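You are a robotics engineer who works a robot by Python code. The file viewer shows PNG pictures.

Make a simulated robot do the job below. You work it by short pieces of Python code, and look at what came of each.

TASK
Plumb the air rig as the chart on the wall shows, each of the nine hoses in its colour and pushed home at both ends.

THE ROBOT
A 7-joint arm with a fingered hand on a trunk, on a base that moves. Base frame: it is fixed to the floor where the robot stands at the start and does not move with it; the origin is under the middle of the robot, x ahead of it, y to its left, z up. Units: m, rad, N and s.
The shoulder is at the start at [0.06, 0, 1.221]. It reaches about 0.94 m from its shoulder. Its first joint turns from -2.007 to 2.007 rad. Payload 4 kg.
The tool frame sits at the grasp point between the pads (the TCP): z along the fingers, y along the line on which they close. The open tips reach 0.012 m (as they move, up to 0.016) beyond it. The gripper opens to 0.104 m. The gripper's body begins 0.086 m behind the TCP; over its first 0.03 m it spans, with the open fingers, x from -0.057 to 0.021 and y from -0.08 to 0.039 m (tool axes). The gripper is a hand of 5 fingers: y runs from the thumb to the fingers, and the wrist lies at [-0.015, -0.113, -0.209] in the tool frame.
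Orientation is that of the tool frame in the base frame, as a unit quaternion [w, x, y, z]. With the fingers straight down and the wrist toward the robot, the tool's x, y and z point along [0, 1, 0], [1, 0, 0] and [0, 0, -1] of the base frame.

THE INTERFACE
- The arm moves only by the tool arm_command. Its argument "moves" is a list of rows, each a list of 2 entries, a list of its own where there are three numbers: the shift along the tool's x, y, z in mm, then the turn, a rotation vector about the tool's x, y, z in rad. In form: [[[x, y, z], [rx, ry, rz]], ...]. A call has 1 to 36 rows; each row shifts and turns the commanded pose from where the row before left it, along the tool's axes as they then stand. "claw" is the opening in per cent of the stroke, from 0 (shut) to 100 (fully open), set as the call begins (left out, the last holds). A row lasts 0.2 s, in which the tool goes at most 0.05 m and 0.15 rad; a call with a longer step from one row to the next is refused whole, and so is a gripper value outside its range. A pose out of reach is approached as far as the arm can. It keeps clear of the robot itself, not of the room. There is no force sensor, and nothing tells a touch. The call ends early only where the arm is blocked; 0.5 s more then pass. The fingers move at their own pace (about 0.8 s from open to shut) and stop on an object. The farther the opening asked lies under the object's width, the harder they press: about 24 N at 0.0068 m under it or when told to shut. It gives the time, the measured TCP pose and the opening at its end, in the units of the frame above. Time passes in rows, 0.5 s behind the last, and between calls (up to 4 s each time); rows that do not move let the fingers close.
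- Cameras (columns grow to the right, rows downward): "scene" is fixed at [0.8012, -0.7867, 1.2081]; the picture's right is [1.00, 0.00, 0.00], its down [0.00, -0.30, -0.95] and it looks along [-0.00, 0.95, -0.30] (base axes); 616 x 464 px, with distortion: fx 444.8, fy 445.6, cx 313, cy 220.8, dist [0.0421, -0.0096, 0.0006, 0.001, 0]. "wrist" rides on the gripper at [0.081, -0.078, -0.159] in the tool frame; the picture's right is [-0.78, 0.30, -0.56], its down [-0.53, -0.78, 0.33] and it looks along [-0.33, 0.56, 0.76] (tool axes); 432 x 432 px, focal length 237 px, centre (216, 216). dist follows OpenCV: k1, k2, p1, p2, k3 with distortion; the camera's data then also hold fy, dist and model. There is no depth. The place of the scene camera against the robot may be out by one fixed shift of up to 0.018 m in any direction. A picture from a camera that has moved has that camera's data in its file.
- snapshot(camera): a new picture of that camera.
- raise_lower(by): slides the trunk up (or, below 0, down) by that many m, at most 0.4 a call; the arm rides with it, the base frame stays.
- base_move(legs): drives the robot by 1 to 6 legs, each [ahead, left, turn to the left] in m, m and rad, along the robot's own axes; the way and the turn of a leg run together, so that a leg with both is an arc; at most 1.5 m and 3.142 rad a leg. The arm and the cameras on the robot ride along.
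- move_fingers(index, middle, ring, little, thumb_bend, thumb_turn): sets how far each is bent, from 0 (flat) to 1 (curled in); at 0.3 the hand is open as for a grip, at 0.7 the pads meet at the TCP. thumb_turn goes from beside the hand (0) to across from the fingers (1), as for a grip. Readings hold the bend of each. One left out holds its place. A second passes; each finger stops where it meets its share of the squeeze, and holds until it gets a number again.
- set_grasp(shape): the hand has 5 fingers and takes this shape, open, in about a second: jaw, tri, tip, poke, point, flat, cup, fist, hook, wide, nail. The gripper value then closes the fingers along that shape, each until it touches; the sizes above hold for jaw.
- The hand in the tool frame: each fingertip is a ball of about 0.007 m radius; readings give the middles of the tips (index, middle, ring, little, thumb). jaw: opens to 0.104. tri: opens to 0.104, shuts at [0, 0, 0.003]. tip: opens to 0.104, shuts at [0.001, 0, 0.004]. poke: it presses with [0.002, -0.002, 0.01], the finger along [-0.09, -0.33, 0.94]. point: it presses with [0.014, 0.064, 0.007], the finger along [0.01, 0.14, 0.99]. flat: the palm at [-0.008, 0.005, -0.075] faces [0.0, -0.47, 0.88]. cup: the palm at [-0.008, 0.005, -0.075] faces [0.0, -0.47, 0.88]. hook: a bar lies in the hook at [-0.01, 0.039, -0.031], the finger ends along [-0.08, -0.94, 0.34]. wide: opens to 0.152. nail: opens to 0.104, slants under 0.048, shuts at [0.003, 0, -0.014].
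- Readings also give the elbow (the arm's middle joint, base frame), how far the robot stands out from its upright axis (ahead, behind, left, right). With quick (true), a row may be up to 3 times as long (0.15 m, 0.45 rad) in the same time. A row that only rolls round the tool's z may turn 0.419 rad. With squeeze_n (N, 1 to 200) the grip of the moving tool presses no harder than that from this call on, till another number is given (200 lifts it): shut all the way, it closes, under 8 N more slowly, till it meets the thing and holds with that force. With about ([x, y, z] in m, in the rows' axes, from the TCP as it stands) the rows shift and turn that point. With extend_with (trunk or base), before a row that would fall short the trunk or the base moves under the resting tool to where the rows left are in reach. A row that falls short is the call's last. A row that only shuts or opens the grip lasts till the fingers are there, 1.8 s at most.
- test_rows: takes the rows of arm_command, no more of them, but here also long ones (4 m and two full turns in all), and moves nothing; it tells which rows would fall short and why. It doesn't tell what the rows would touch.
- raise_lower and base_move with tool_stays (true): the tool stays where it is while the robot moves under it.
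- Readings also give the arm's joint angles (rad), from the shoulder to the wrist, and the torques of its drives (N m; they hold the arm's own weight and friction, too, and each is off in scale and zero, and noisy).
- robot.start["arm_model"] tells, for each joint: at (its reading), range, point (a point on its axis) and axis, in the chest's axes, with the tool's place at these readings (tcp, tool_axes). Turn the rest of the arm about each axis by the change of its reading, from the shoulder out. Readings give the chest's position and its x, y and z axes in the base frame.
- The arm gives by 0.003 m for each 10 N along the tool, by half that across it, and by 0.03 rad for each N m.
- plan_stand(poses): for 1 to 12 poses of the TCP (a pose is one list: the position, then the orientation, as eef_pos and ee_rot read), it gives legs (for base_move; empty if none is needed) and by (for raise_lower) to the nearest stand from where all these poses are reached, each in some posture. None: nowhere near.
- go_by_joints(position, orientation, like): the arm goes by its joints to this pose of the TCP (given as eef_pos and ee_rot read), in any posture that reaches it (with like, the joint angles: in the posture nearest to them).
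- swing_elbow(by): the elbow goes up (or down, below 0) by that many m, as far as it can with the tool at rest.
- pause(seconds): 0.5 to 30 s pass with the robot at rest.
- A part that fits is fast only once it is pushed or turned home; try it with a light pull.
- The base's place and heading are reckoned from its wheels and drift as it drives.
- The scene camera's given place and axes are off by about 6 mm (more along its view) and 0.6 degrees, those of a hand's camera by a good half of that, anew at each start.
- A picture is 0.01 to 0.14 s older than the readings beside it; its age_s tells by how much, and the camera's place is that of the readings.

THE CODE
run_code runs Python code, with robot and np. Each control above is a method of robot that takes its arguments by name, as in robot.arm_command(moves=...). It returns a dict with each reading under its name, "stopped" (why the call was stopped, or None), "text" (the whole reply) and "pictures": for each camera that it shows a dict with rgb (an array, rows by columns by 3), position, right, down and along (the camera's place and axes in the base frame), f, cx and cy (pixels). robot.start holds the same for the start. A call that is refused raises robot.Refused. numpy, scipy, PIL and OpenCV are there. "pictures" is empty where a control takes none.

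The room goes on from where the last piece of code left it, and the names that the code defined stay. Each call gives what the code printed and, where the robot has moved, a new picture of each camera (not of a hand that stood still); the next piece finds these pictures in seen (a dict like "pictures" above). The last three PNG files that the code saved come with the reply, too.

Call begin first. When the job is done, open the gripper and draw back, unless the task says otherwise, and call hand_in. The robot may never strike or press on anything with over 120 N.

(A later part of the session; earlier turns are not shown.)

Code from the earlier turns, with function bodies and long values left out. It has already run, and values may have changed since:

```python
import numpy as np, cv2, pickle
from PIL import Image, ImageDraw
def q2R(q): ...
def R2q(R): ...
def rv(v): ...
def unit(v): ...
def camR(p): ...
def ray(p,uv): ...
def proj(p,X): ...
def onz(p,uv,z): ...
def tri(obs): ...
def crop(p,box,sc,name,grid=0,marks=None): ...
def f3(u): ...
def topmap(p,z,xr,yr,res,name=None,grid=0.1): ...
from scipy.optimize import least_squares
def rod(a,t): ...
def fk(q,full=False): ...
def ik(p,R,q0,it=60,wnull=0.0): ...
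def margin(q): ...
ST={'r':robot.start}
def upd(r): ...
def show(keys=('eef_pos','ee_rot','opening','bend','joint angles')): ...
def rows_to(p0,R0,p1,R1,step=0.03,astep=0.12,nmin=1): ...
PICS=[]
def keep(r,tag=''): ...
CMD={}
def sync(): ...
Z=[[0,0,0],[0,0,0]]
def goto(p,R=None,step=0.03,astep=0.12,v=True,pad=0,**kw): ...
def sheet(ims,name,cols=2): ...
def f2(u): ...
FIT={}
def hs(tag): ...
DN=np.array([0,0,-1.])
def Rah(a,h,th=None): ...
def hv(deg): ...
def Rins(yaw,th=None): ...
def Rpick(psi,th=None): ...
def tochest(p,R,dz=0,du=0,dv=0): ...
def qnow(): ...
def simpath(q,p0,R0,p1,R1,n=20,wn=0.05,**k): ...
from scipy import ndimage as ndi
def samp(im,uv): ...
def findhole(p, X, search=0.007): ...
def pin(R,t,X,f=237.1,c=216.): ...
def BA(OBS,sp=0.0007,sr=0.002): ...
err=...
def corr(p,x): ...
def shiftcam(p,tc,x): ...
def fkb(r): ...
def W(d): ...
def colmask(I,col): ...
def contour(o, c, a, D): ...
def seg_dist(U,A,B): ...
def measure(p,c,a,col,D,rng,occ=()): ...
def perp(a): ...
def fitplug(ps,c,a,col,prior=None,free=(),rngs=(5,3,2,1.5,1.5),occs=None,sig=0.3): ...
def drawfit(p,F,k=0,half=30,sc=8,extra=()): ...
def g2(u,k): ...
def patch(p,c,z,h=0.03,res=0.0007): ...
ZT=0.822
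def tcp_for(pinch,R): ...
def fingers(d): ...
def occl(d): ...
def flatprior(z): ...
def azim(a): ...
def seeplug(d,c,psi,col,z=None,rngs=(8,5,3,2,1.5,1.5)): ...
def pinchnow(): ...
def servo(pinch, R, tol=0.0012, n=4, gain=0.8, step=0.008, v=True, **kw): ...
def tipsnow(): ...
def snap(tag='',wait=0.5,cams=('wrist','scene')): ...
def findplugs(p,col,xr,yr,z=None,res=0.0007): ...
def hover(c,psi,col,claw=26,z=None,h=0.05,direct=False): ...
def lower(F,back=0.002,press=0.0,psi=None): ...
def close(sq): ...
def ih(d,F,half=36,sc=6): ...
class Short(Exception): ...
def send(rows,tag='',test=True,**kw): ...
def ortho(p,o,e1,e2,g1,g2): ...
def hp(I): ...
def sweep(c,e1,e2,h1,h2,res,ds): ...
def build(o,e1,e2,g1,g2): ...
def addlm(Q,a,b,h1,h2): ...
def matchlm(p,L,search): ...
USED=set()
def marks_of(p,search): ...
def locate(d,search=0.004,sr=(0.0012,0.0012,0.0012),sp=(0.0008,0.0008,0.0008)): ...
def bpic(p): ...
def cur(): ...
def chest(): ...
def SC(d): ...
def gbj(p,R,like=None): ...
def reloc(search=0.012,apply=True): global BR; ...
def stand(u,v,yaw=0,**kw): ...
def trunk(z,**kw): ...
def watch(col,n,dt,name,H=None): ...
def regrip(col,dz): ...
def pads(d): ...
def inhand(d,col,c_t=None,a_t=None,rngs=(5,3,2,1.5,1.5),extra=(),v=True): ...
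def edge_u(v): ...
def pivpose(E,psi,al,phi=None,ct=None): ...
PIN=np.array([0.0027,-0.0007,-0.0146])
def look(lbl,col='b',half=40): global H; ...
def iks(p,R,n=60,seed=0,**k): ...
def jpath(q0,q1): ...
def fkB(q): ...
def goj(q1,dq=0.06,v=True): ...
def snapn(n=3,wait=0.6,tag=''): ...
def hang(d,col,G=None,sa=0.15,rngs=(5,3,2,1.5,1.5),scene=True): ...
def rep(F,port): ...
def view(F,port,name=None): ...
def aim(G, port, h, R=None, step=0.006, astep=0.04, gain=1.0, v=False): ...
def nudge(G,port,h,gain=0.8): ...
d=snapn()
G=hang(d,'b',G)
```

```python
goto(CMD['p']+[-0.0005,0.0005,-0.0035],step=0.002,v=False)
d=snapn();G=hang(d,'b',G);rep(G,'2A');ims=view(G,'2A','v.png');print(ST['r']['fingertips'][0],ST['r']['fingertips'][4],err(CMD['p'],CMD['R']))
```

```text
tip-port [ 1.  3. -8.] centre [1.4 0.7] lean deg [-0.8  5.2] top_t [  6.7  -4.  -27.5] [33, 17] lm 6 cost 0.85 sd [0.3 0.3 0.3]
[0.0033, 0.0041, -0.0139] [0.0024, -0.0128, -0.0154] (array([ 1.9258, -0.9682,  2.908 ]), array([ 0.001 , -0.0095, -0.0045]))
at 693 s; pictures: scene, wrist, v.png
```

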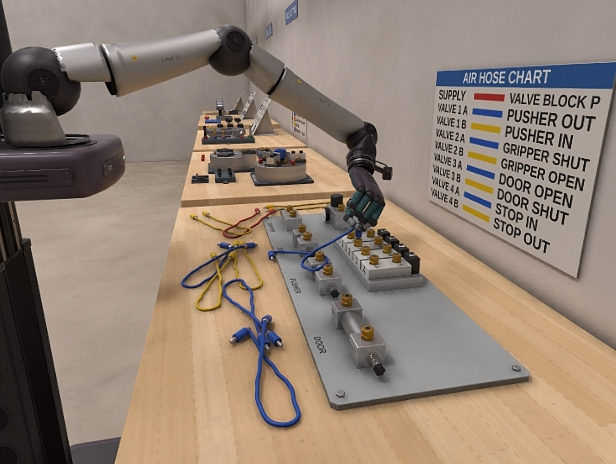

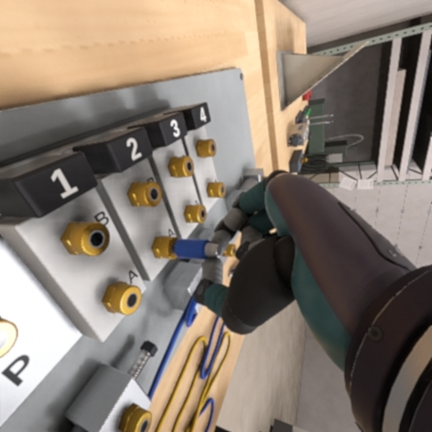

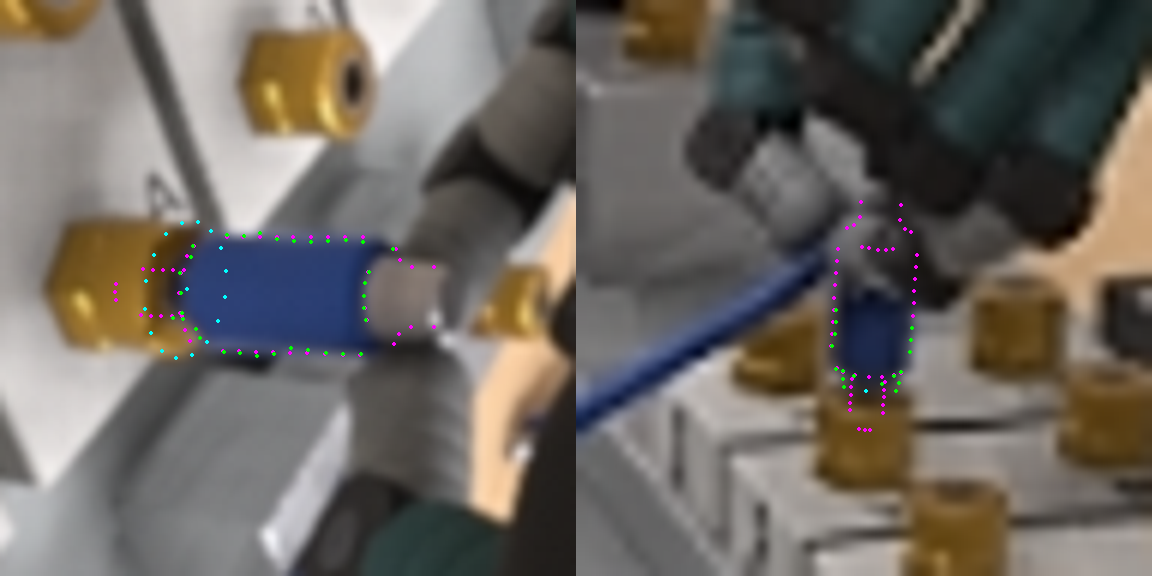

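```python
goto(CMD['p']+[0,0,0.002],step=0.002,v=False)
send([Z]*5,claw=22)
d=snapn();G=hang(d,'b',G);rep(G,'2A');ims=view(G,'2A')
goto(CMD['p']+[0,0,0.025],step=0.005,v=False)
d=snapn()
def stood(d,col,port,depth=0.008,a=None,sa=0.1,scene=True,rngs=(4,3,2,1.5,1.5)):
    x,n,pw=locate(d);P,R=d['tool'];i,t=fingers(d)
    oc=[(i,i+R@[0,0.02,-0.004],0.007),(t,t+R@[0,-0.022,0],0.008)]
    a=DN if a is None else a;c=FIT[port]-a*(0.0252-depth)
    def prior(c,a):
        m=c+a*(FIT[port][2]-0.003-c[2])/a[2]
        return np.r_[a[:2]/sa,(m-FIT[port])[:2]/0.0005]
    ps=[pw]+([SC(d)] if scene else [])
    F=fitplug(ps,c,a,col,prior=prior,rngs=rngs,occs=[(),oc][:len(ps)])
    F['top_t']=R.T@(F['c']-0.022*F['a']-P);F['ps']=ps;F['nl']=n;return F
S=stood(d,'b','2A');rep(S,'2A');sheet(ims+view(S,'2A'),'v.png')
```

```text
tip-port [ 1.7  3.6 -7.6] centre [ 1.  -0.1] lean deg [1.7 8.4] top_t [  4.6  -1.9 -28. ] [31, 21] lm 7 cost 0.76 sd [0.2 0.3 0.3]
tip-port [ 0.4  0.8 -7.7] centre [ 0.4 -0.7] lean deg [-0.2  3.6] top_t [18.3 -4.1 -7.3] [31, 35] lm 8 cost 0.90 sd [0.2 0.2 0.2]
at 698 s; pictures: scene, wrist, v.png
```

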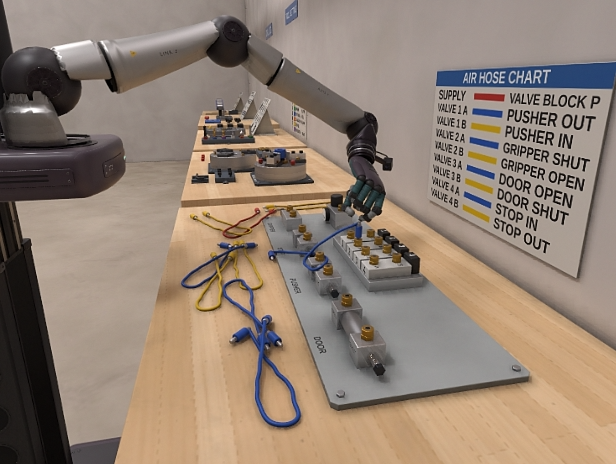

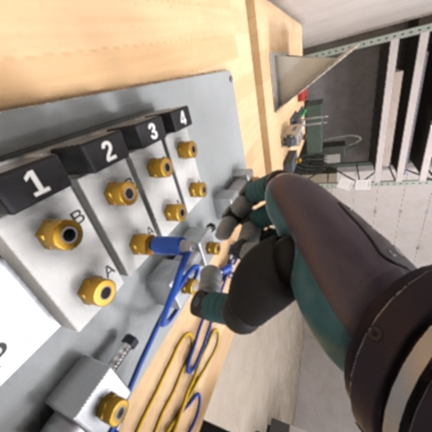

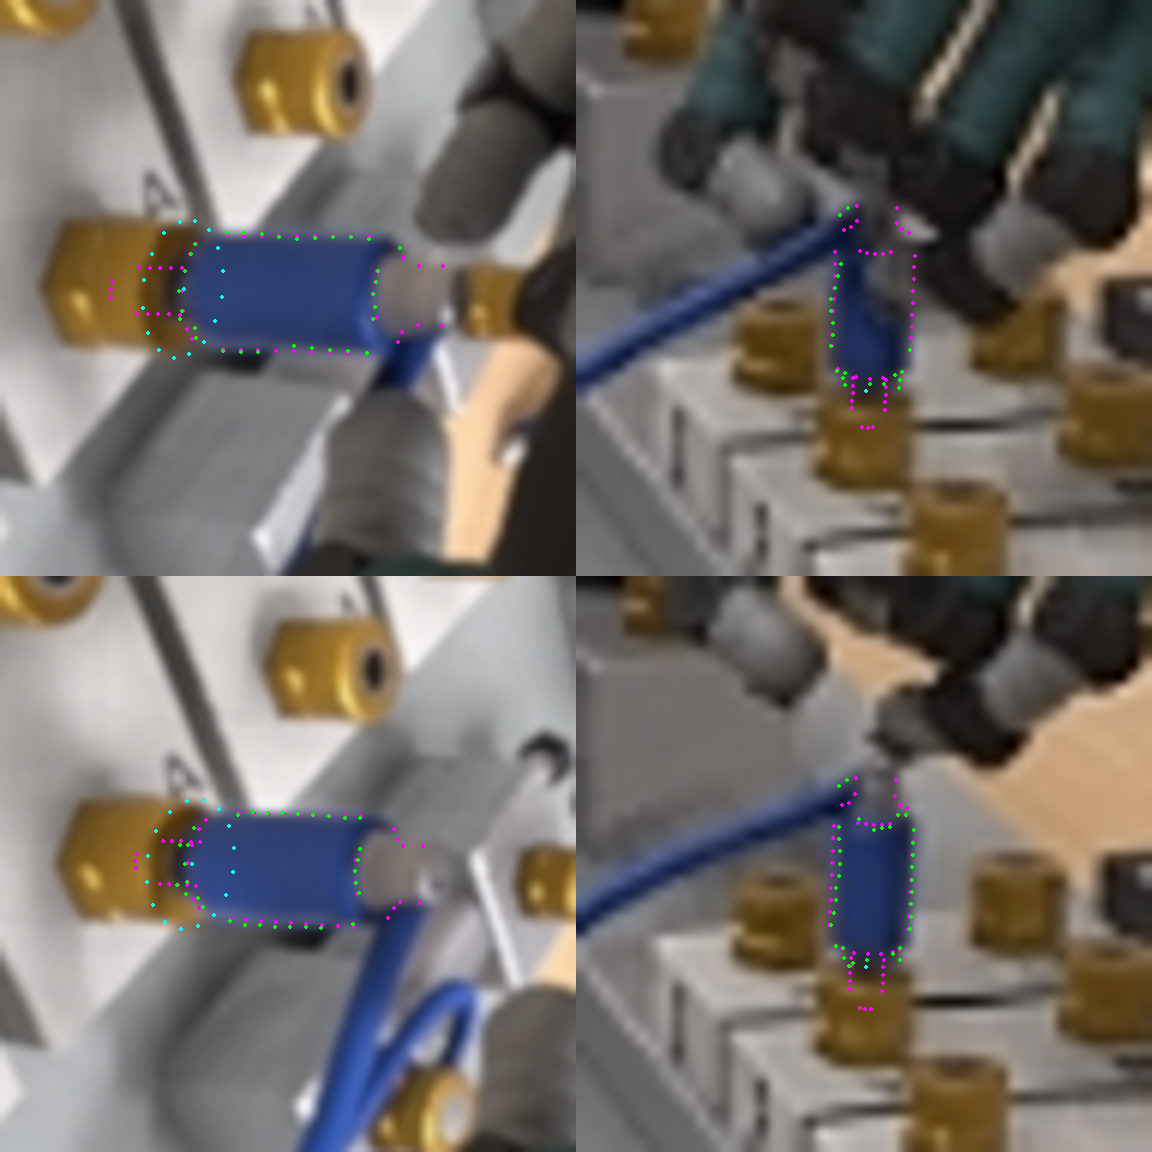

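```python
USED.add('2A')
goto(CMD['p']+[0,0,0.05],step=0.015,v=False)
upd(robot.set_grasp(shape='poke'));print(ST['r']['fingertips'],ST['r']['bend'],ST['r']['opening'])
PK=np.array([0.002,-0.002,0.01]);PKD=unit([-0.09,-0.33,0.94])
R=Rpick(20,0)
top=S['c']-0.022*S['a'];print(top-FIT['2A'])
goto(top+[0,0,0.03]-R@PK,R,step=0.015,astep=0.08)
d=snapn();S=stood(d,'b','2A');rep(S,'2A');sheet(view(S,'2A'),'v.png')
print(ST['r']['fingertips'],fingers(d)[0]-top)
```

```text
[[0.001, 0.0074, 0.0055], [-0.0092, -0.0041, -0.0412], [-0.0255, -0.0068, -0.0505], [-0.0392, -0.0088, -0.056], [0.0095, 0.0008, -0.0392]] [0.65, 0.89, 0.92, 0.92, 1.0, 0.95] 0.0
[ 0.0005 -0.0021  0.0395]
goto [ 0.9051 -0.0629  0.972 ] err [ 0.6 -1.1 -0.2] [-0.     0.002 -0.001] q [-0.46  0.99 -0.45  1.41 -0.4   0.74  1.73] open 0.0
tip-port [ 0.1  0.  -8.2] centre [ 0.6 -1.3] lean deg [-1.1  3.1] top_t [ 2.1 -2.7 39. ] [33, 36] lm 8 cost 0.83 sd [0.1 0.2 0.3]
[[0.0021, -0.0006, 0.003], [-0.0086, -0.0042, -0.0469], [-0.0251, -0.0067, -0.0551], [-0.0364, -0.0074, -0.062], [0.0059, -0.0021, -0.0409]] [ 0.0012 -0.0023  0.0355]
at 704 s; pictures: scene, wrist, v.png
```

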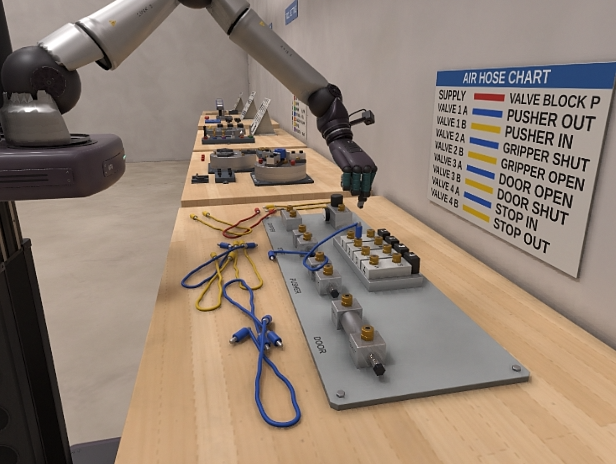

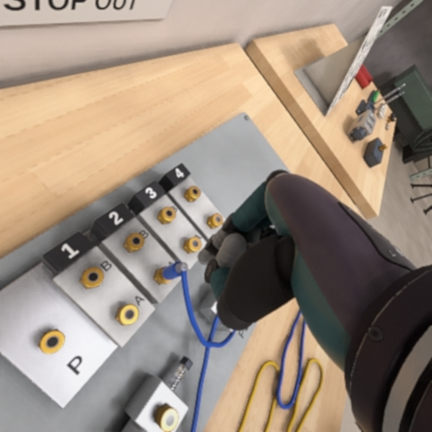

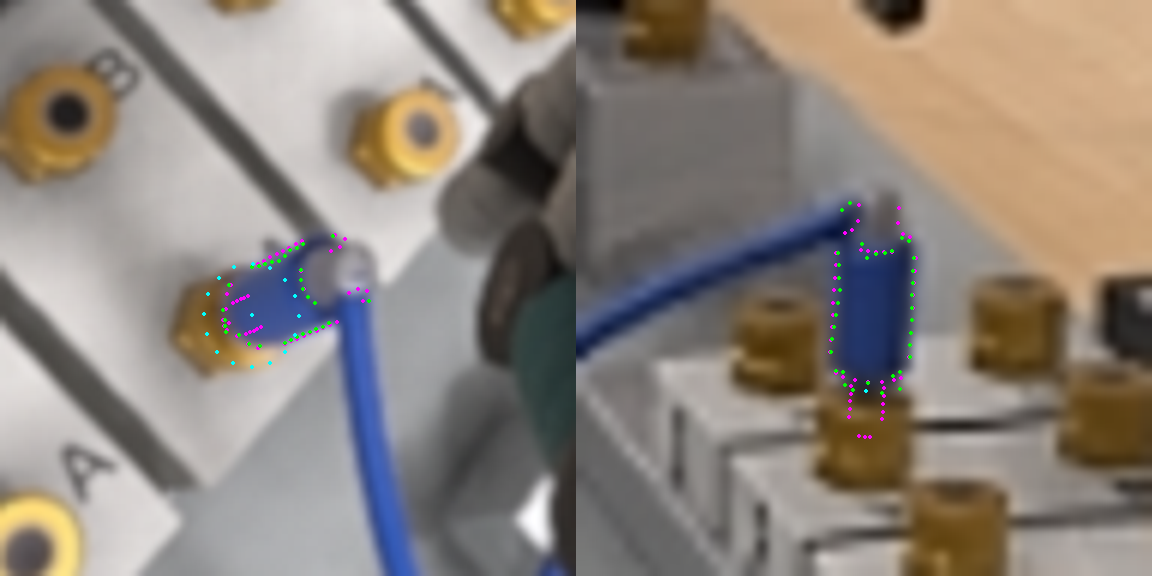

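```python
def tipservo(X,R,tol=0.001,n=4,step=0.006,k=0):
    # bring the index fingertip's middle to X
    t=np.array(ST['r']['fingertips'][k]);goto(np.array(X)-R@t,R,step=step,v=False)
    for i in range(n):
        P,RR=cur();e=np.array(X)-(P+RR@t)
        if np.linalg.norm(e[:2])<tol and abs(e[2])<0.002: break
        goto(CMD['p']+0.8*e,R,v=False)
    P,RR=cur();print('tip err',((P+RR@t-X)*1000).round(1))
X=FIT['2A']+[0.0003,-0.0008,0.0395+0.007+0.003]
tipservo(X,R)
d=snapn();S=stood(d,'b','2A');rep(S,'2A');sheet(view(S,'2A'),'v.png')
print(ST['r']['fingertips'][0],fingers(d)[0]-FIT['2A'])
```

```text
tip err [ 0.5  0.  -1.6]
tip-port [-0.1  0.2 -7.9] centre [ 0.6 -1.2] lean deg [-1.6  3.3] top_t [ 2.6 -0.5 11.2] [30, 37] lm 6 cost 0.69 sd [0.1 0.2 0.2]
[0.0021, -0.0006, 0.003] [ 0.0007 -0.0026  0.0473]
at 706 s; pictures: scene, wrist, v.png
```

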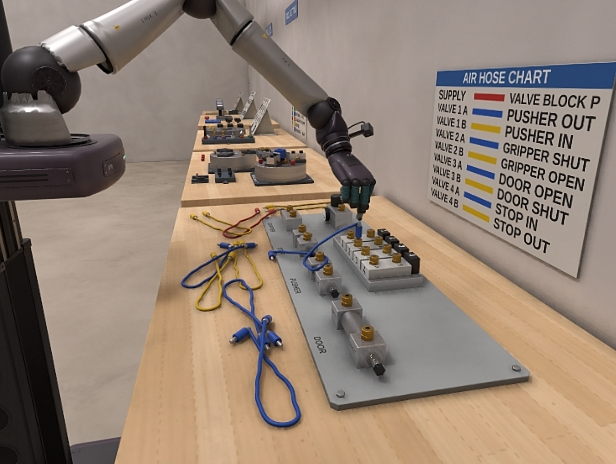

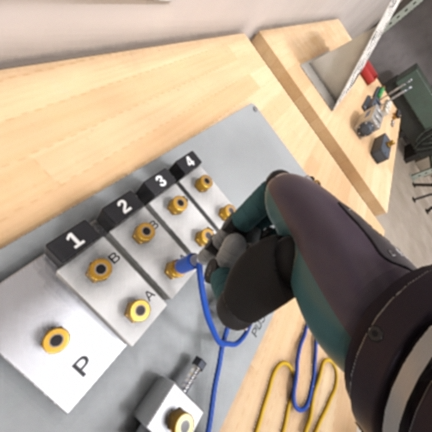

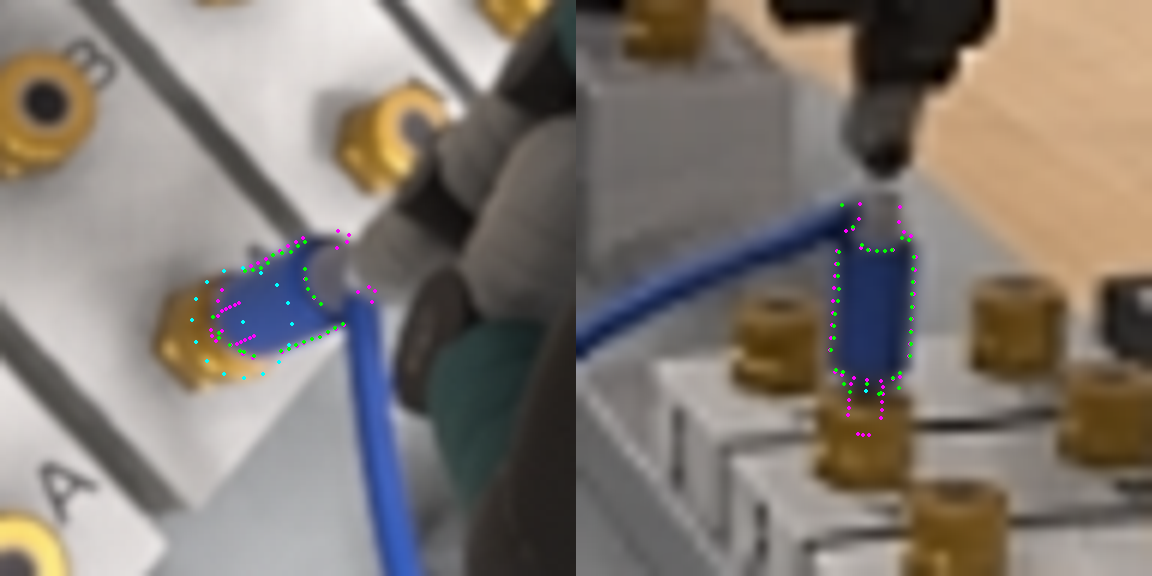

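```python
print([k for k in ST['r']])
ims=[];e0=err(CMD['p'],CMD['R'])[0]
for k in range(4):
    goto(CMD['p']+[0,0,-0.003],step=0.0015,v=False)
    d=snapn();S=stood(d,'b','2A',depth=-(S['tip']-FIT['2A'])[2]);rep(S,'2A');ims+=view(S,'2A')
    print('   give',(err(CMD['p'],CMD['R'])[0]-e0).round(1),'tip',ST['r']['fingertips'][0],((fingers(d)[0]-FIT['2A'])*1000).round(1),[ST['r'][k_] for k_ in ST['r'] if 'torq' in k_])
sheet([i.resize((432,432)) for i in ims],'v.png',4)
```

```text
['stopped', 'text', 't', 'eef_pos', 'ee_rot', 'opening', 'shape', 'bend', 'fingertips', 'joint angles', 'joint torques', 'elbow', 'trunk travel left (down, up)', 'robot x, y, heading', 'stands out', 'chest position', 'chest axes', 'pictures']
tip-port [ 0.1  0.4 -8. ] centre [ 0.6 -1.1] lean deg [-1.1  3.4] top_t [ 3.4 -0.   9.8] [33, 37] lm 6 cost 0.72 sd [0.1 0.2 0.2]
   give [-0.8 -1.1  1.1] tip [0.0021, -0.0006, 0.003] [-0.5 -2.3 45.9] [[0.14, -22.94, -4.8, -6.19, -0.8, 0.07, -0.17]]
tip-port [-0.2 -0.3 -7.9] centre [ 1.  -0.7] lean deg [-2.6  1. ] top_t [ 4.2 -1.6  8.8] [30, 36] lm 6 cost 0.77 sd [0.1 0.2 0.3]
   give [-0.3 -0.8  3.7] tip [0.0018, 0.0002, 0.0027] [ 0.4 -3.6 45.3] [[0.71, -20.05, -3.63, -4.69, -0.51, 0.1, -0.29]]
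tip-port [-0.2 -0.1 -8.3] centre [ 1.2 -1. ] lean deg [-3.1  2.1] top_t [2.9 0.2 9.2] [29, 34] lm 6 cost 0.55 sd [0.1 0.2 0.3]
   give [0.7 0.  6.1] tip [0.0018, 0.0002, 0.0027] [ 1.3 -2.2 45.3] [[0.06, -17.17, -2.19, -3.33, -0.14, 0.04, -0.34]]
tip-port [-0.2  0.3 -8.3] centre [ 1.6 -0.9] lean deg [-4.1  2.7] top_t [2.2 0.7 7.6] [32, 34] lm 6 cost 0.67 sd [0.1 0.2 0.2]
   give [ 2.1 -0.5  8.1] tip [0.0018, 0.0002, 0.0027] [ 2.7 -1.6 43.6] [[0.83, -14.87, -1.65, -1.87, 0.11, 0.08, -0.44]]
at 712 s; pictures: scene, wrist, v.png
```

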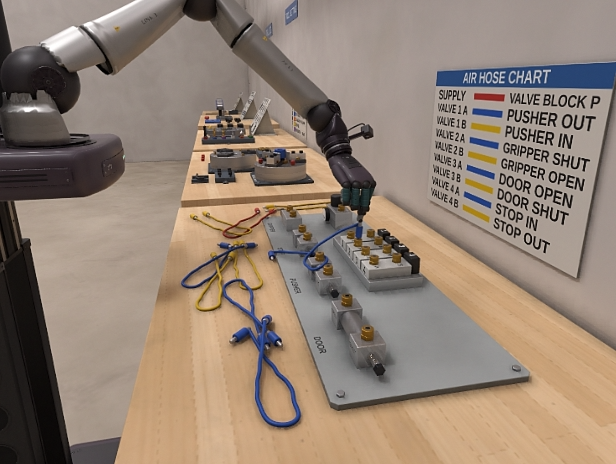

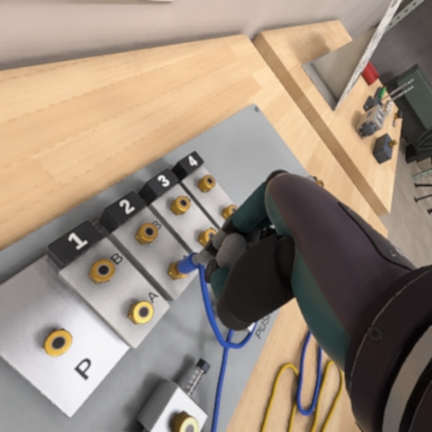

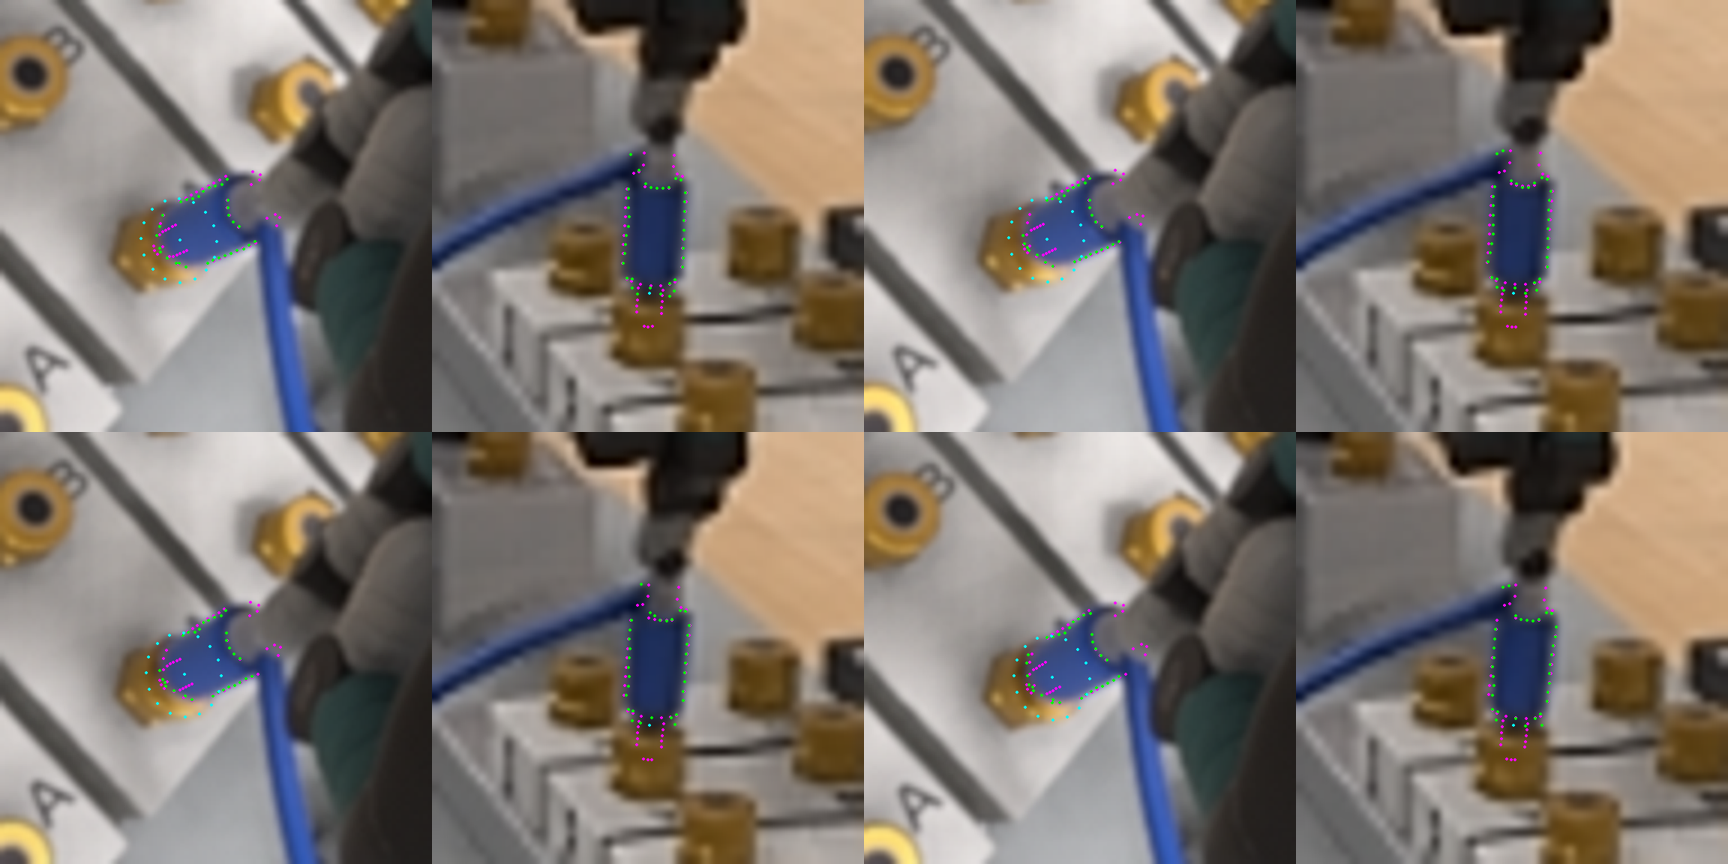

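```python
def force(t0,t1=None):
    t1=np.array(ST['r']['joint torques']) if t1 is None else t1
    P,RR,ps,ax=fk(qnow(),True);J=np.cross(ax,P-ps);w=np.array([1,1,1,1.5,3,3,3.])
    f=np.linalg.lstsq(J*w[:,None],-(t1-np.array(t0))*w,rcond=None)[0]
    return chest()[1]@f
T0=np.array([0.14,-22.94,-4.8,-6.19,-0.8,0.07,-0.17]);print(force(T0))
ims=[]
for k in range(3):
    goto(CMD['p']+[-0.002 if k==0 else -0.0008,0.0005,-0.003],step=0.0015,v=False)
    d=snapn();S=stood(d,'b','2A',depth=-(S['tip']-FIT['2A'])[2]);rep(S,'2A');ims+=view(S,'2A')
    print('   give',(err(CMD['p'],CMD['R'])[0]-e0).round(1),'tip',ST['r']['fingertips'][0],((fingers(d)[0]-FIT['2A'])*1000).round(1),force(T0).round(1))
    if S['tip'][2]-FIT['2A'][2]<-0.0105: break
sheet([i.resize((432,432)) for i in ims],'v.png',4)
```

```text
[ 0.448   1.0913 15.5665]
tip-port [  0.1   0.4 -13.1] centre [ 0.8 -1.2] lean deg [-1.7  3.7] top_t [2.9 2.2 9.5] [31, 34] lm 7 cost 0.54 sd [0.1 0.2 0.3]
   give [0.8 0.2 8. ] tip [0.0026, 0.0009, 0.0032] [ 0.7 -1.5 40.3] [ 0.5  1.  16.3]
at 714 s; pictures: scene, wrist, v.png
```

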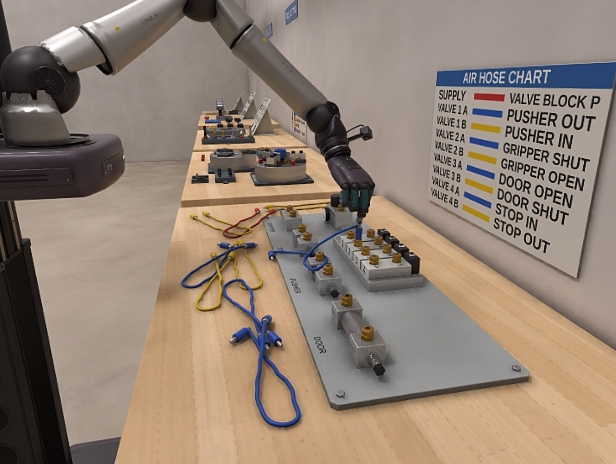

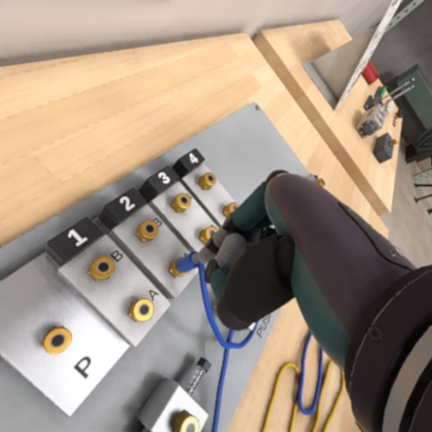

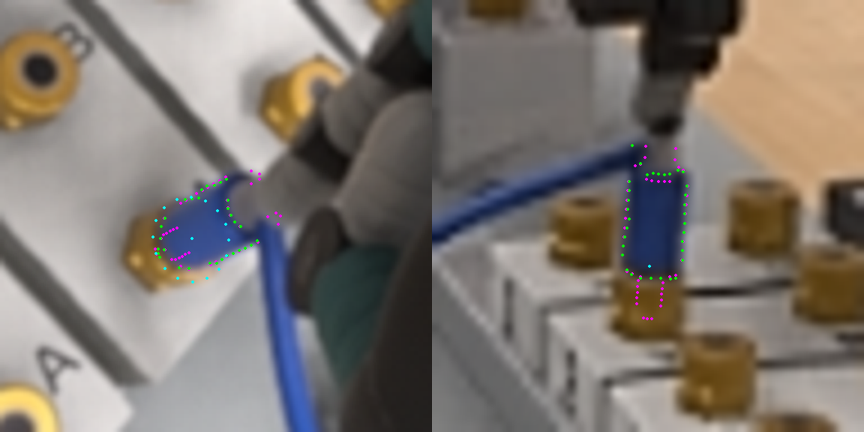

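```python
goto(CMD['p']+[-0.0008,0.0005,-0.003],step=0.0015,v=False)
d=snapn();S=stood(d,'b','2A',depth=0.012);rep(S,'2A');ims=view(S,'2A')
print('   give',(err(CMD['p'],CMD['R'])[0]-e0).round(1),'tip',ST['r']['fingertips'][0],((fingers(d)[0]-FIT['2A'])*1000).round(1),force(T0).round(1))
goto(CMD['p']+[0.0028,-0.001,0.012],step=0.003,v=False)
goto(CMD['p']+[0,0,0.03],step=0.01,v=False)
d=snapn();S=stood(d,'b','2A',depth=0.012);rep(S,'2A');ims+=view(S,'2A');print(force(T0))
sheet(ims,'v.png',2)
```

```text
tip-port [  0.3  -0.  -13.3] centre [ 0.2 -0.3] lean deg [0.4 0.6] top_t [1.9 0.5 8.4] [30, 32] lm 6 cost 0.52 sd [0.1 0.2 0.3]
   give [ 1.  -1.1 11.4] tip [0.002, 0.0009, 0.0036] [ 0.3 -0.9 38.7] [ 0.4  0.5 19.2]
tip-port [  0.2  -0.7 -13.4] centre [ 0.1 -0.8] lean deg [0.1 0.3] top_t [ 2.3 -1.  40. ] [32, 34] lm 8 cost 0.55 sd [0.1 0.1 0.2]
[-0.9241  0.3708  1.663 ]
at 720 s; pictures: scene, wrist, v.png
```

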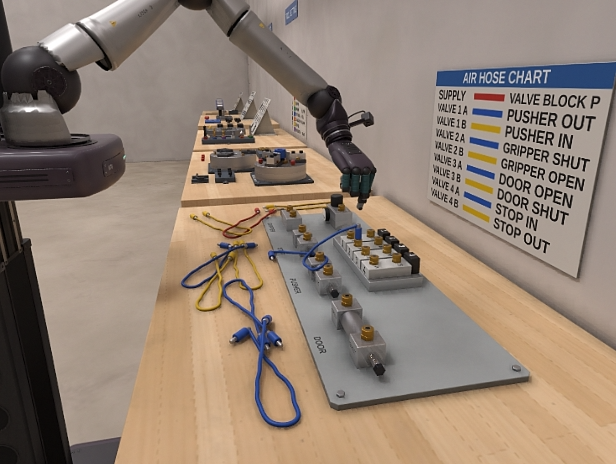

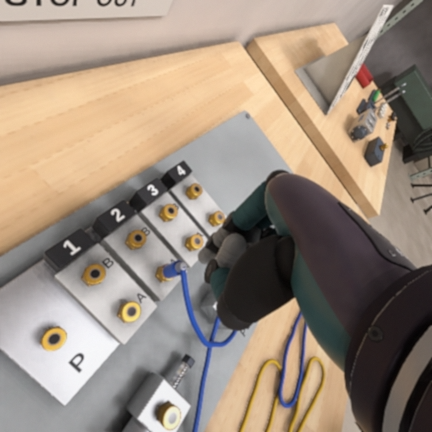

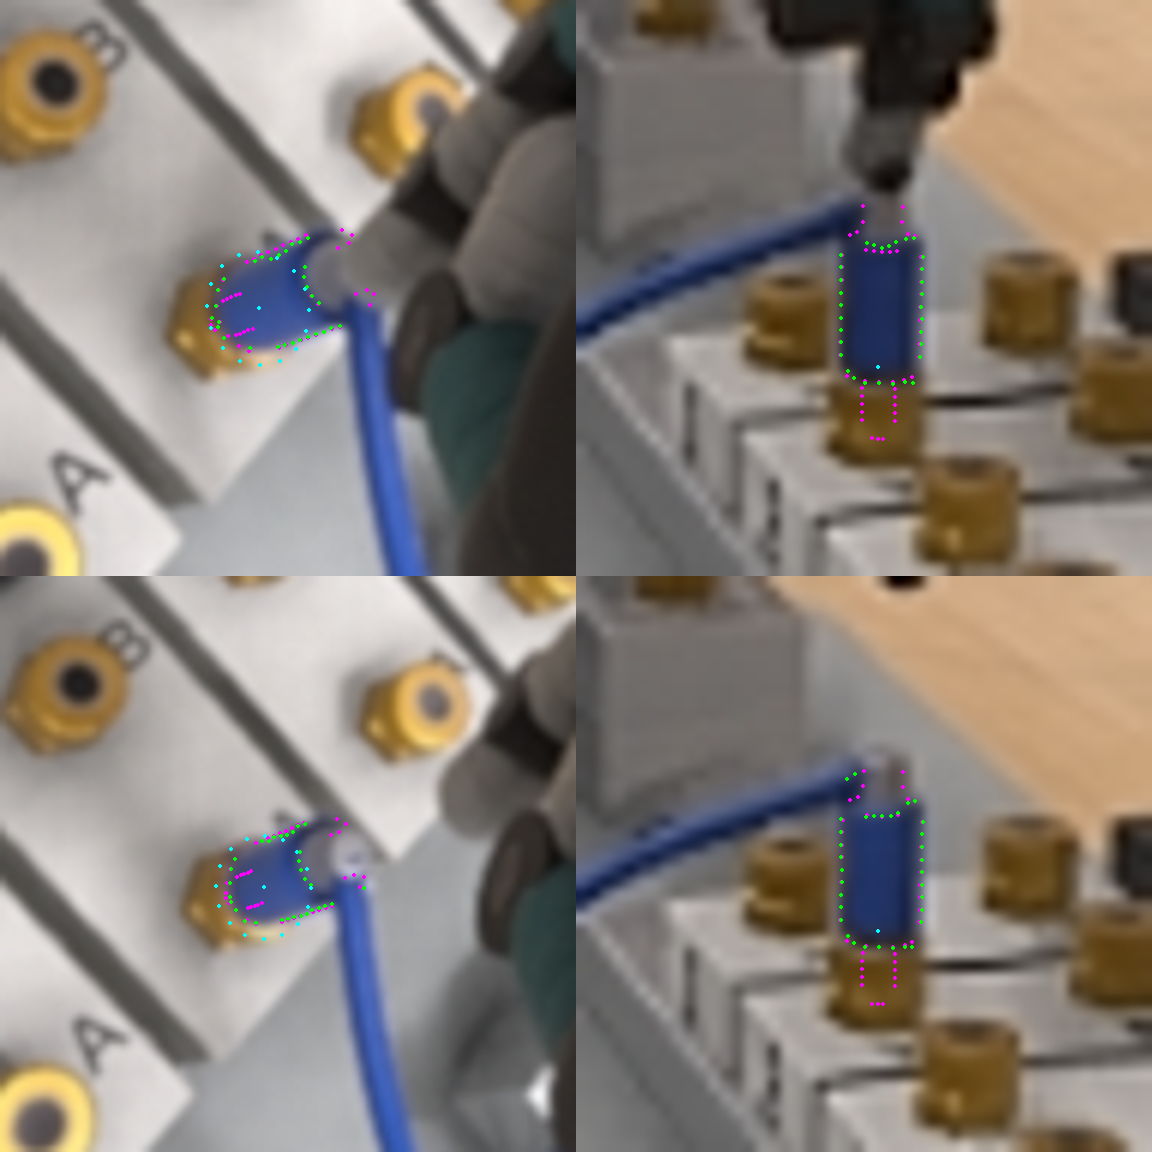

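```python
goto(CMD['p']+[0,0,0.04],step=0.02,v=False)
upd(robot.set_grasp(shape='nail'))
R=Rpick(90,0)
goto([0.72,-0.06,0.99],R,claw=16)
d=snap();topmap(W(d),ZT+0.006,(0.56,0.96),(-0.2,0.25),0.0005,'t.png',grid=0.05)
print(findplugs(W(d),'b',(0.56,0.86),(-0.1,0.25)))
```

```text
goto [ 0.72 -0.06  0.99] err [ 0.1 -1.  -1.3] [-0.002 -0.007 -0.005] q [-0.77  0.76 -0.95  2.33 -0.88 -0.64  1.14] open 0.0176
[(array([ 0.8237, -0.0631,  0.8294]), np.float64(-11.069062187228596), 182), (array([0.7252, 0.0407, 0.8294]), np.float64(-106.61770720321434), 417)]
at 725 s; pictures: scene, wrist, t.png
```

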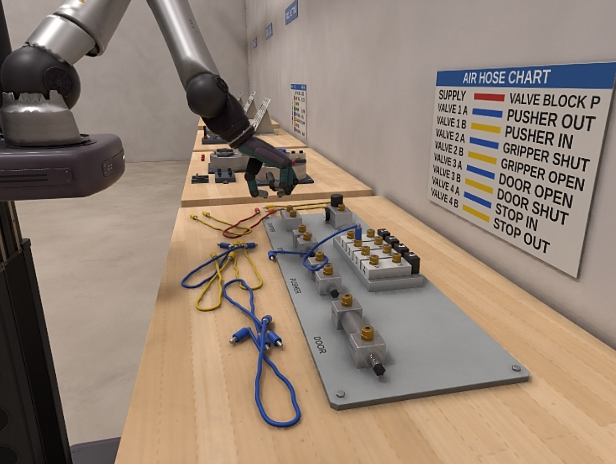

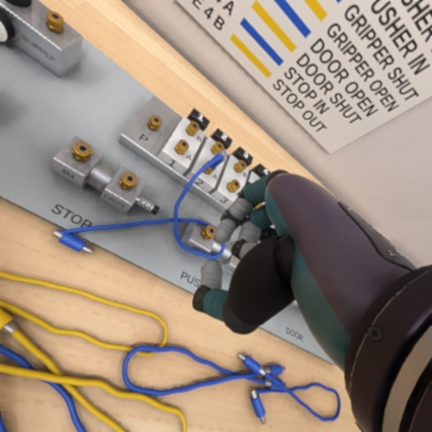

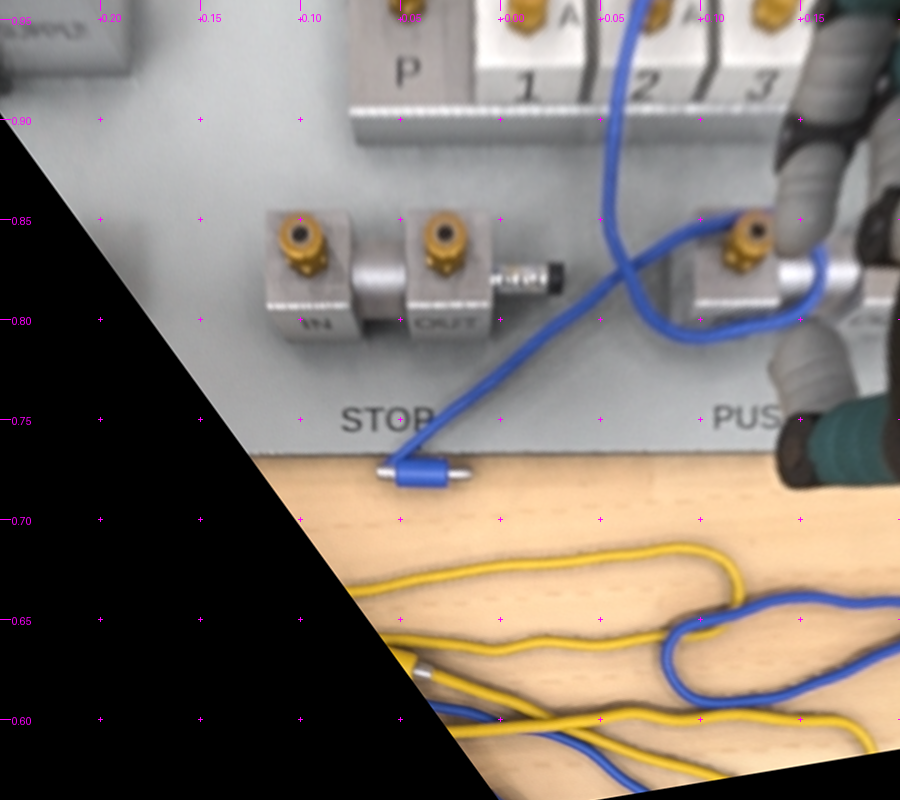

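```python
src='''
def ridge(p,X,t,col,rng):
    # centre of the hose across its direction t near X, in the picture p
    u=proj(p,X);a=unit(proj(p,X+1e-3*t)-u);n=np.array([-a[1],a[0]]);dep=np.dot(X-p['position'],p['along'])
    H_,W_=p['rgb'].shape[:2]
    if dep<0.03 or not(4<u[0]<W_-5 and 4<u[1]<H_-5): return None
    w=0.0026*p['f']/dep;k=p['f']/dep;r=max(rng*k,1.5);ts=np.arange(-r-2.5*w-1,r+2.5*w+1,0.2)
    S=np.mean([samp(p['rgb'],u+ts[:,None]*n+s_*a) for s_ in(-0.7,0,0.7)],0).astype(float)+1
    v={'b':(S[:,2]-S[:,0])/(S[:,2]+S[:,0]),'r':(S[:,0]-S[:,1])/(S[:,0]+S[:,1]),'y':(S[:,1]-S[:,2])/(S[:,1]+S[:,2])}[col]
    f=lambda o:np.interp(ts+o,ts,v);g=w+1.3
    sc=(f(-0.5*w)+f(0)+f(0.5*w))/3-np.maximum(f(-g),f(g))*0.5-0.25*(f(-g)+f(g))
    sc=np.where(np.abs(ts)<=r,sc*np.exp(-0.25*(ts/r)**2),-1);j=sc.argmax()
    if sc[j]<0.06 or abs(ts[j])>r-0.2: return None
    m=np.abs(ts-ts[j])<g;ww=np.clip(v[m]-(v[m].max()+max(v[m][0],v[m][-1]))/2,0,None)
    if ww.sum()<=0: return None
    return u+n*(ww@ts[m])/ww.sum(),n,min(1,sc[j]/0.15)
def fithose(ps,A,B,col,sz=0.004,rngs=(0.006,0.003,0.002),n=7):
    A=np.array(A,float);B=np.array(B,float);z0=np.array([A[2],B[2]]);fr=np.linspace(0,1,n)
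    for rng in rngs:
        t=unit(B-A);e1=unit(np.cross([0,0,1.],t));e2=np.cross(t,e1)
        ob=[(p,f_,ridge(p,A+(B-A)*f_,t,col,rng)) for p in ps for f_ in fr];ob=[o for o in ob if o[2] is not None]
        un=lambda x:(A+1e-3*(x[0]*e1+x[1]*e2),B+1e-3*(x[2]*e1+x[3]*e2))
        def res(x):
            a,b=un(x);e=np.array([np.dot(proj(p,a+(b-a)*f_)-m[0],m[1])*m[2]/0.4 for p,f_,m in ob])
            return np.r_[np.sign(e)*2*np.sqrt(np.log1p((e/2)**2)),(np.array([a[2],b[2]])-z0)/sz,(a[2]-b[2]-z0[0]+z0[1])/0.004,x*0.1]
        s_=least_squares(res,np.zeros(4));A,B=un(s_.x)
    return dict(A=A,B=B,n=[sum(o[0] is p for o in ob) for p in ps],cost=2*s_.cost/max(len(ob),1),ps=ps,col=col)
def drawpts(p,Xs,c=None,half=45,sc=6):
    u=proj(p,Xs[0] if c is None else c);x0,y0=int(u[0]-half),int(u[1]-half)
    I=crop(p,(x0,y0,x0+2*half,y0+2*half),sc,None);D=ImageDraw.Draw(I)
    for k,X in enumerate(Xs):
        x,y=proj(p,X);X_=(x-x0+.5)*sc;Y_=(y-y0+.5)*sc;D.ellipse([X_-2,Y_-2,X_+2,Y_+2],fill=(255,0,255) if k else (0,255,0))
    return I
def viewhose(Hs,name=None):
    Xs=[(Hs['A']+Hs['B'])/2,Hs['A'],Hs['B']]
    ims=[drawpts(p,Xs,half=45 if p['f']<300 else 22,sc=5 if p['f']<300 else 10) for p in Hs['ps']]
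    if name: sheet(ims,name,len(ims))
    return ims
def rephose(Hs):
    m=(Hs['A']+Hs['B'])/2;t=unit(Hs['A']-Hs['B'])
    print('hose mid',m.round(4),'h %.1f'%((m[2]-ZT)*1e3),'psi(to plug) %.1f'%azim(t),'rise %.1f'%np.degrees(np.arcsin(t[2])),Hs['n'],'cost %.2f'%Hs['cost'])
def plugscore(p,C,A,col):
    # C, A: many centres and axes; how well a sleeve there matches the colour
    if '_m'+col not in p: p['_m'+col]=colmask(p['rgb'],col).astype(np.float32)
    M=p['_m'+col];w=C-p['position'];e=np.cross(A,w);e/=np.linalg.norm(e,axis=1,keepdims=True)
    def at(l,s_):
        U=proj(p,C+e*l+A*s_).reshape(-1,2);return ndi.map_coordinates(M,[U[:,1],U[:,0]],order=1)
    ins=np.mean([at(l,s_) for l in(-0.005,0,0.005) for s_ in(-0.009,0,0.009)],0)
    out=np.mean([at(l,s_) for l in(-0.0105,0.0105) for s_ in(-0.007,0.007)]+[at(l,0.021) for l in(-0.004,0.004)],0)
    return ins-0.8*out
def findhang(d,col,L,scene=True,sa=0.05,sgn=1):
    P,R=d['tool'];pin=P+R@PIN;g=np.arange(-0.045,0.0451,0.002)
    O=np.stack(np.meshgrid(g,g,g),-1).reshape(-1,3);r=np.linalg.norm(O,axis=1);Ot=O@R
    O=O[(np.abs(r-L)<0.009)&(np.abs(Ot[:,1])<0.006+0.5*L)&(sgn*Ot[:,0]>-0.008)]
    C=pin+O+0.017*DN;A=np.tile(DN,(len(C),1))
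    sc=plugscore(W(d),C,A,col)+(0.7*plugscore(SC(d),C,A,col) if scene else 0)-0.1*((np.linalg.norm(O,axis=1)-L)/0.009)**2
    k=sc.argmax();G={'a':DN,'top_t':R.T@(C[k]-0.022*DN-P)}
    G=hang(d,col,G,sa=sa,scene=scene);G['score']=sc[k];return G
'''
open('lib23.py','w').write(src);exec(src)
d0=d
Hs=fithose([W(d0),SC(d0)],[0.735,0.044,0.836],[0.755,0.021,0.842],'b',sz=0.008);rephose(Hs)
m=(Hs['A']+Hs['B'])/2;psi=azim(Hs['A']-Hs['B']);R=Rpick(psi,0)
goto(tcp_for(m+[0,0,0.09]-0.03*hv(psi),R),R,claw=16)
goto(tcp_for(m+[0,0,0.06]-0.02*hv(psi),R),R)
d=snap();Hs=fithose([W(d),W(d0),SC(d0)],Hs['A'],Hs['B'],'b',sz=0.008);rephose(Hs);viewhose(Hs,'v.png')
```

```text
hose mid [0.7436 0.0316 0.8404] h 18.4 psi(to plug) 126.3 rise -14.3 [7, 7] cost 0.27
goto [0.7635 0.0057 0.9158] err [ 2.4 -0.2 -1.1] [ 0.004 -0.001 -0.002] q [-0.63  1.06 -0.8   2.04 -1.03 -0.99  0.87] open 0.0176
goto [0.7576 0.0138 0.8858] err [ 1.9 -0.8 -0.8] [ 0.001 -0.006 -0.002] q [-0.63  1.13 -0.75  2.04 -0.92 -1.    0.8 ] open 0.0176
hose mid [0.7439 0.0319 0.8404] h 18.4 psi(to plug) 125.9 rise -14.6 [7, 7, 7] cost 0.55
at 728 s; pictures: scene, wrist, v.png
```

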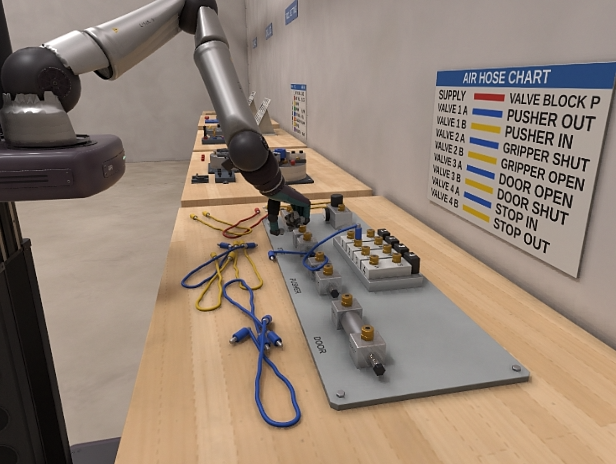

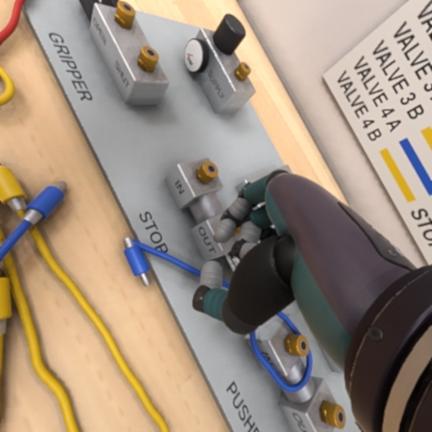

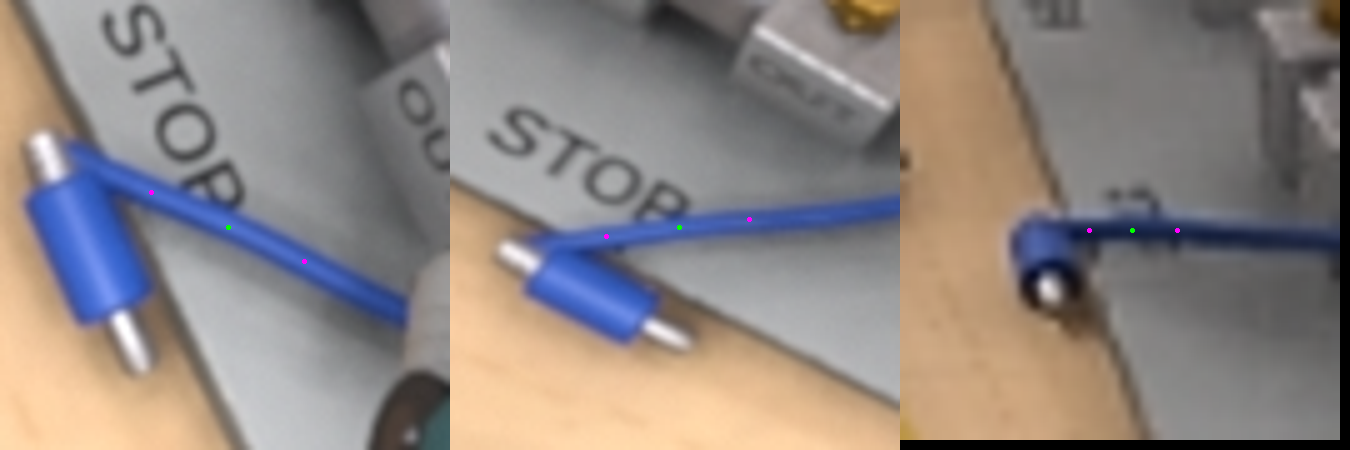

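```python
src='''
def handcaps(r=None):
    r=ST['r'] if r is None else r;t=np.array(r['fingertips']);C=[];A=np.array
    def chain(pts,rs):
        for a,b,r_ in zip(pts[:-1],pts[1:],rs): C.append((A(a,float),A(b,float),r_))
    mcp=[A([0.013,0.028,-0.066]),A([-0.008,0.03,-0.068]),A([-0.028,0.028,-0.07]),A([-0.046,0.024,-0.074])]
    if r['shape']=='nail':
        chain([t[0],t[0]+[0.002,0.019,-0.002],t[0]+[0.005,0.036,-0.016],mcp[0]],[0.007,0.009,0.01])
        chain([t[4],t[4]+[0,-0.024,-0.002],A([0.002,-0.045,-0.055]),A([0.004,-0.035,-0.09])],[0.008,0.011,0.017])
    else:
        chain([t[0],t[0]+[0.002,0.007,-0.018],t[0]+[0.005,0.02,-0.036],mcp[0]],[0.007,0.009,0.01])
        chain([t[4],A([0.006,-0.028,-0.04]),A([0.004,-0.038,-0.075])],[0.009,0.015])
    for k in(1,2,3): chain([t[k],t[k]+[0,-0.003,0.018],t[k]+[-0.001,0.018,0.028 if k<3 else 0.024],mcp[k]],[0.007,0.009,0.01])
    for m in mcp: chain([m,A([m[0]*0.7-0.005,-0.035,-0.115])],[0.015])
    chain([A([-0.016,-0.04,-0.115]),A([-0.015,-0.113,-0.209])],[0.04])
    chain([A([0.081,-0.078,-0.159]),A([0.088,-0.09,-0.175])],[0.022])
    return C
def handpts(P,R,caps):
    X=[];r=[]
    for a,b,r_ in caps:
        n=max(2,int(np.linalg.norm(b-a)/(0.5*r_))+1);X+=list(np.linspace(a,b,n));r+=[r_]*n
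    return P+np.array(X)@R.T,np.array(r)
def drawhand(p,d,half,sc):
    P,R=d['tool'];X,r=handpts(P,R,handcaps(d['r']));u=proj(p,P+R@[0,0,-0.04]);x0,y0=int(u[0]-half),int(u[1]-half)
    I=crop(p,(x0,y0,x0+2*half,y0+2*half),sc,None);M=np.zeros(I.size[::-1],np.uint8)
    for x,r_ in zip(X,r):
        dep=np.dot(x-p['position'],p['along'])
        if dep<0.07: continue
        q=(proj(p,x)-[x0,y0]+0.5)*sc;cv2.circle(M,(int(q[0]),int(q[1])),int(r_*p['f']/dep*sc),1,-1)
    E=M-cv2.erode(M,np.ones((3,3)));A=np.array(I);A[E>0]=(255,0,255);return Image.fromarray(A)
'''
open('lib24.py','w').write(src);exec(src)
k=[i for i,x in enumerate(PICS) if x['r']['shape']=='poke'][-1];k2=[i for i,x in enumerate(PICS) if x['r']['shape']=='nail' and i<k][-1]
sheet([drawhand(SC(d),d,50,6),drawhand(W(d),d,100,3),drawhand(SC(d0),d0,50,6),drawhand(SC(PICS[k]),PICS[k],50,6),drawhand(W(PICS[k]),PICS[k],100,3),drawhand(SC(PICS[k2]),PICS[k2],50,6)],'v.png',3)
```

```text
at 728 s; pictures: v.png
```

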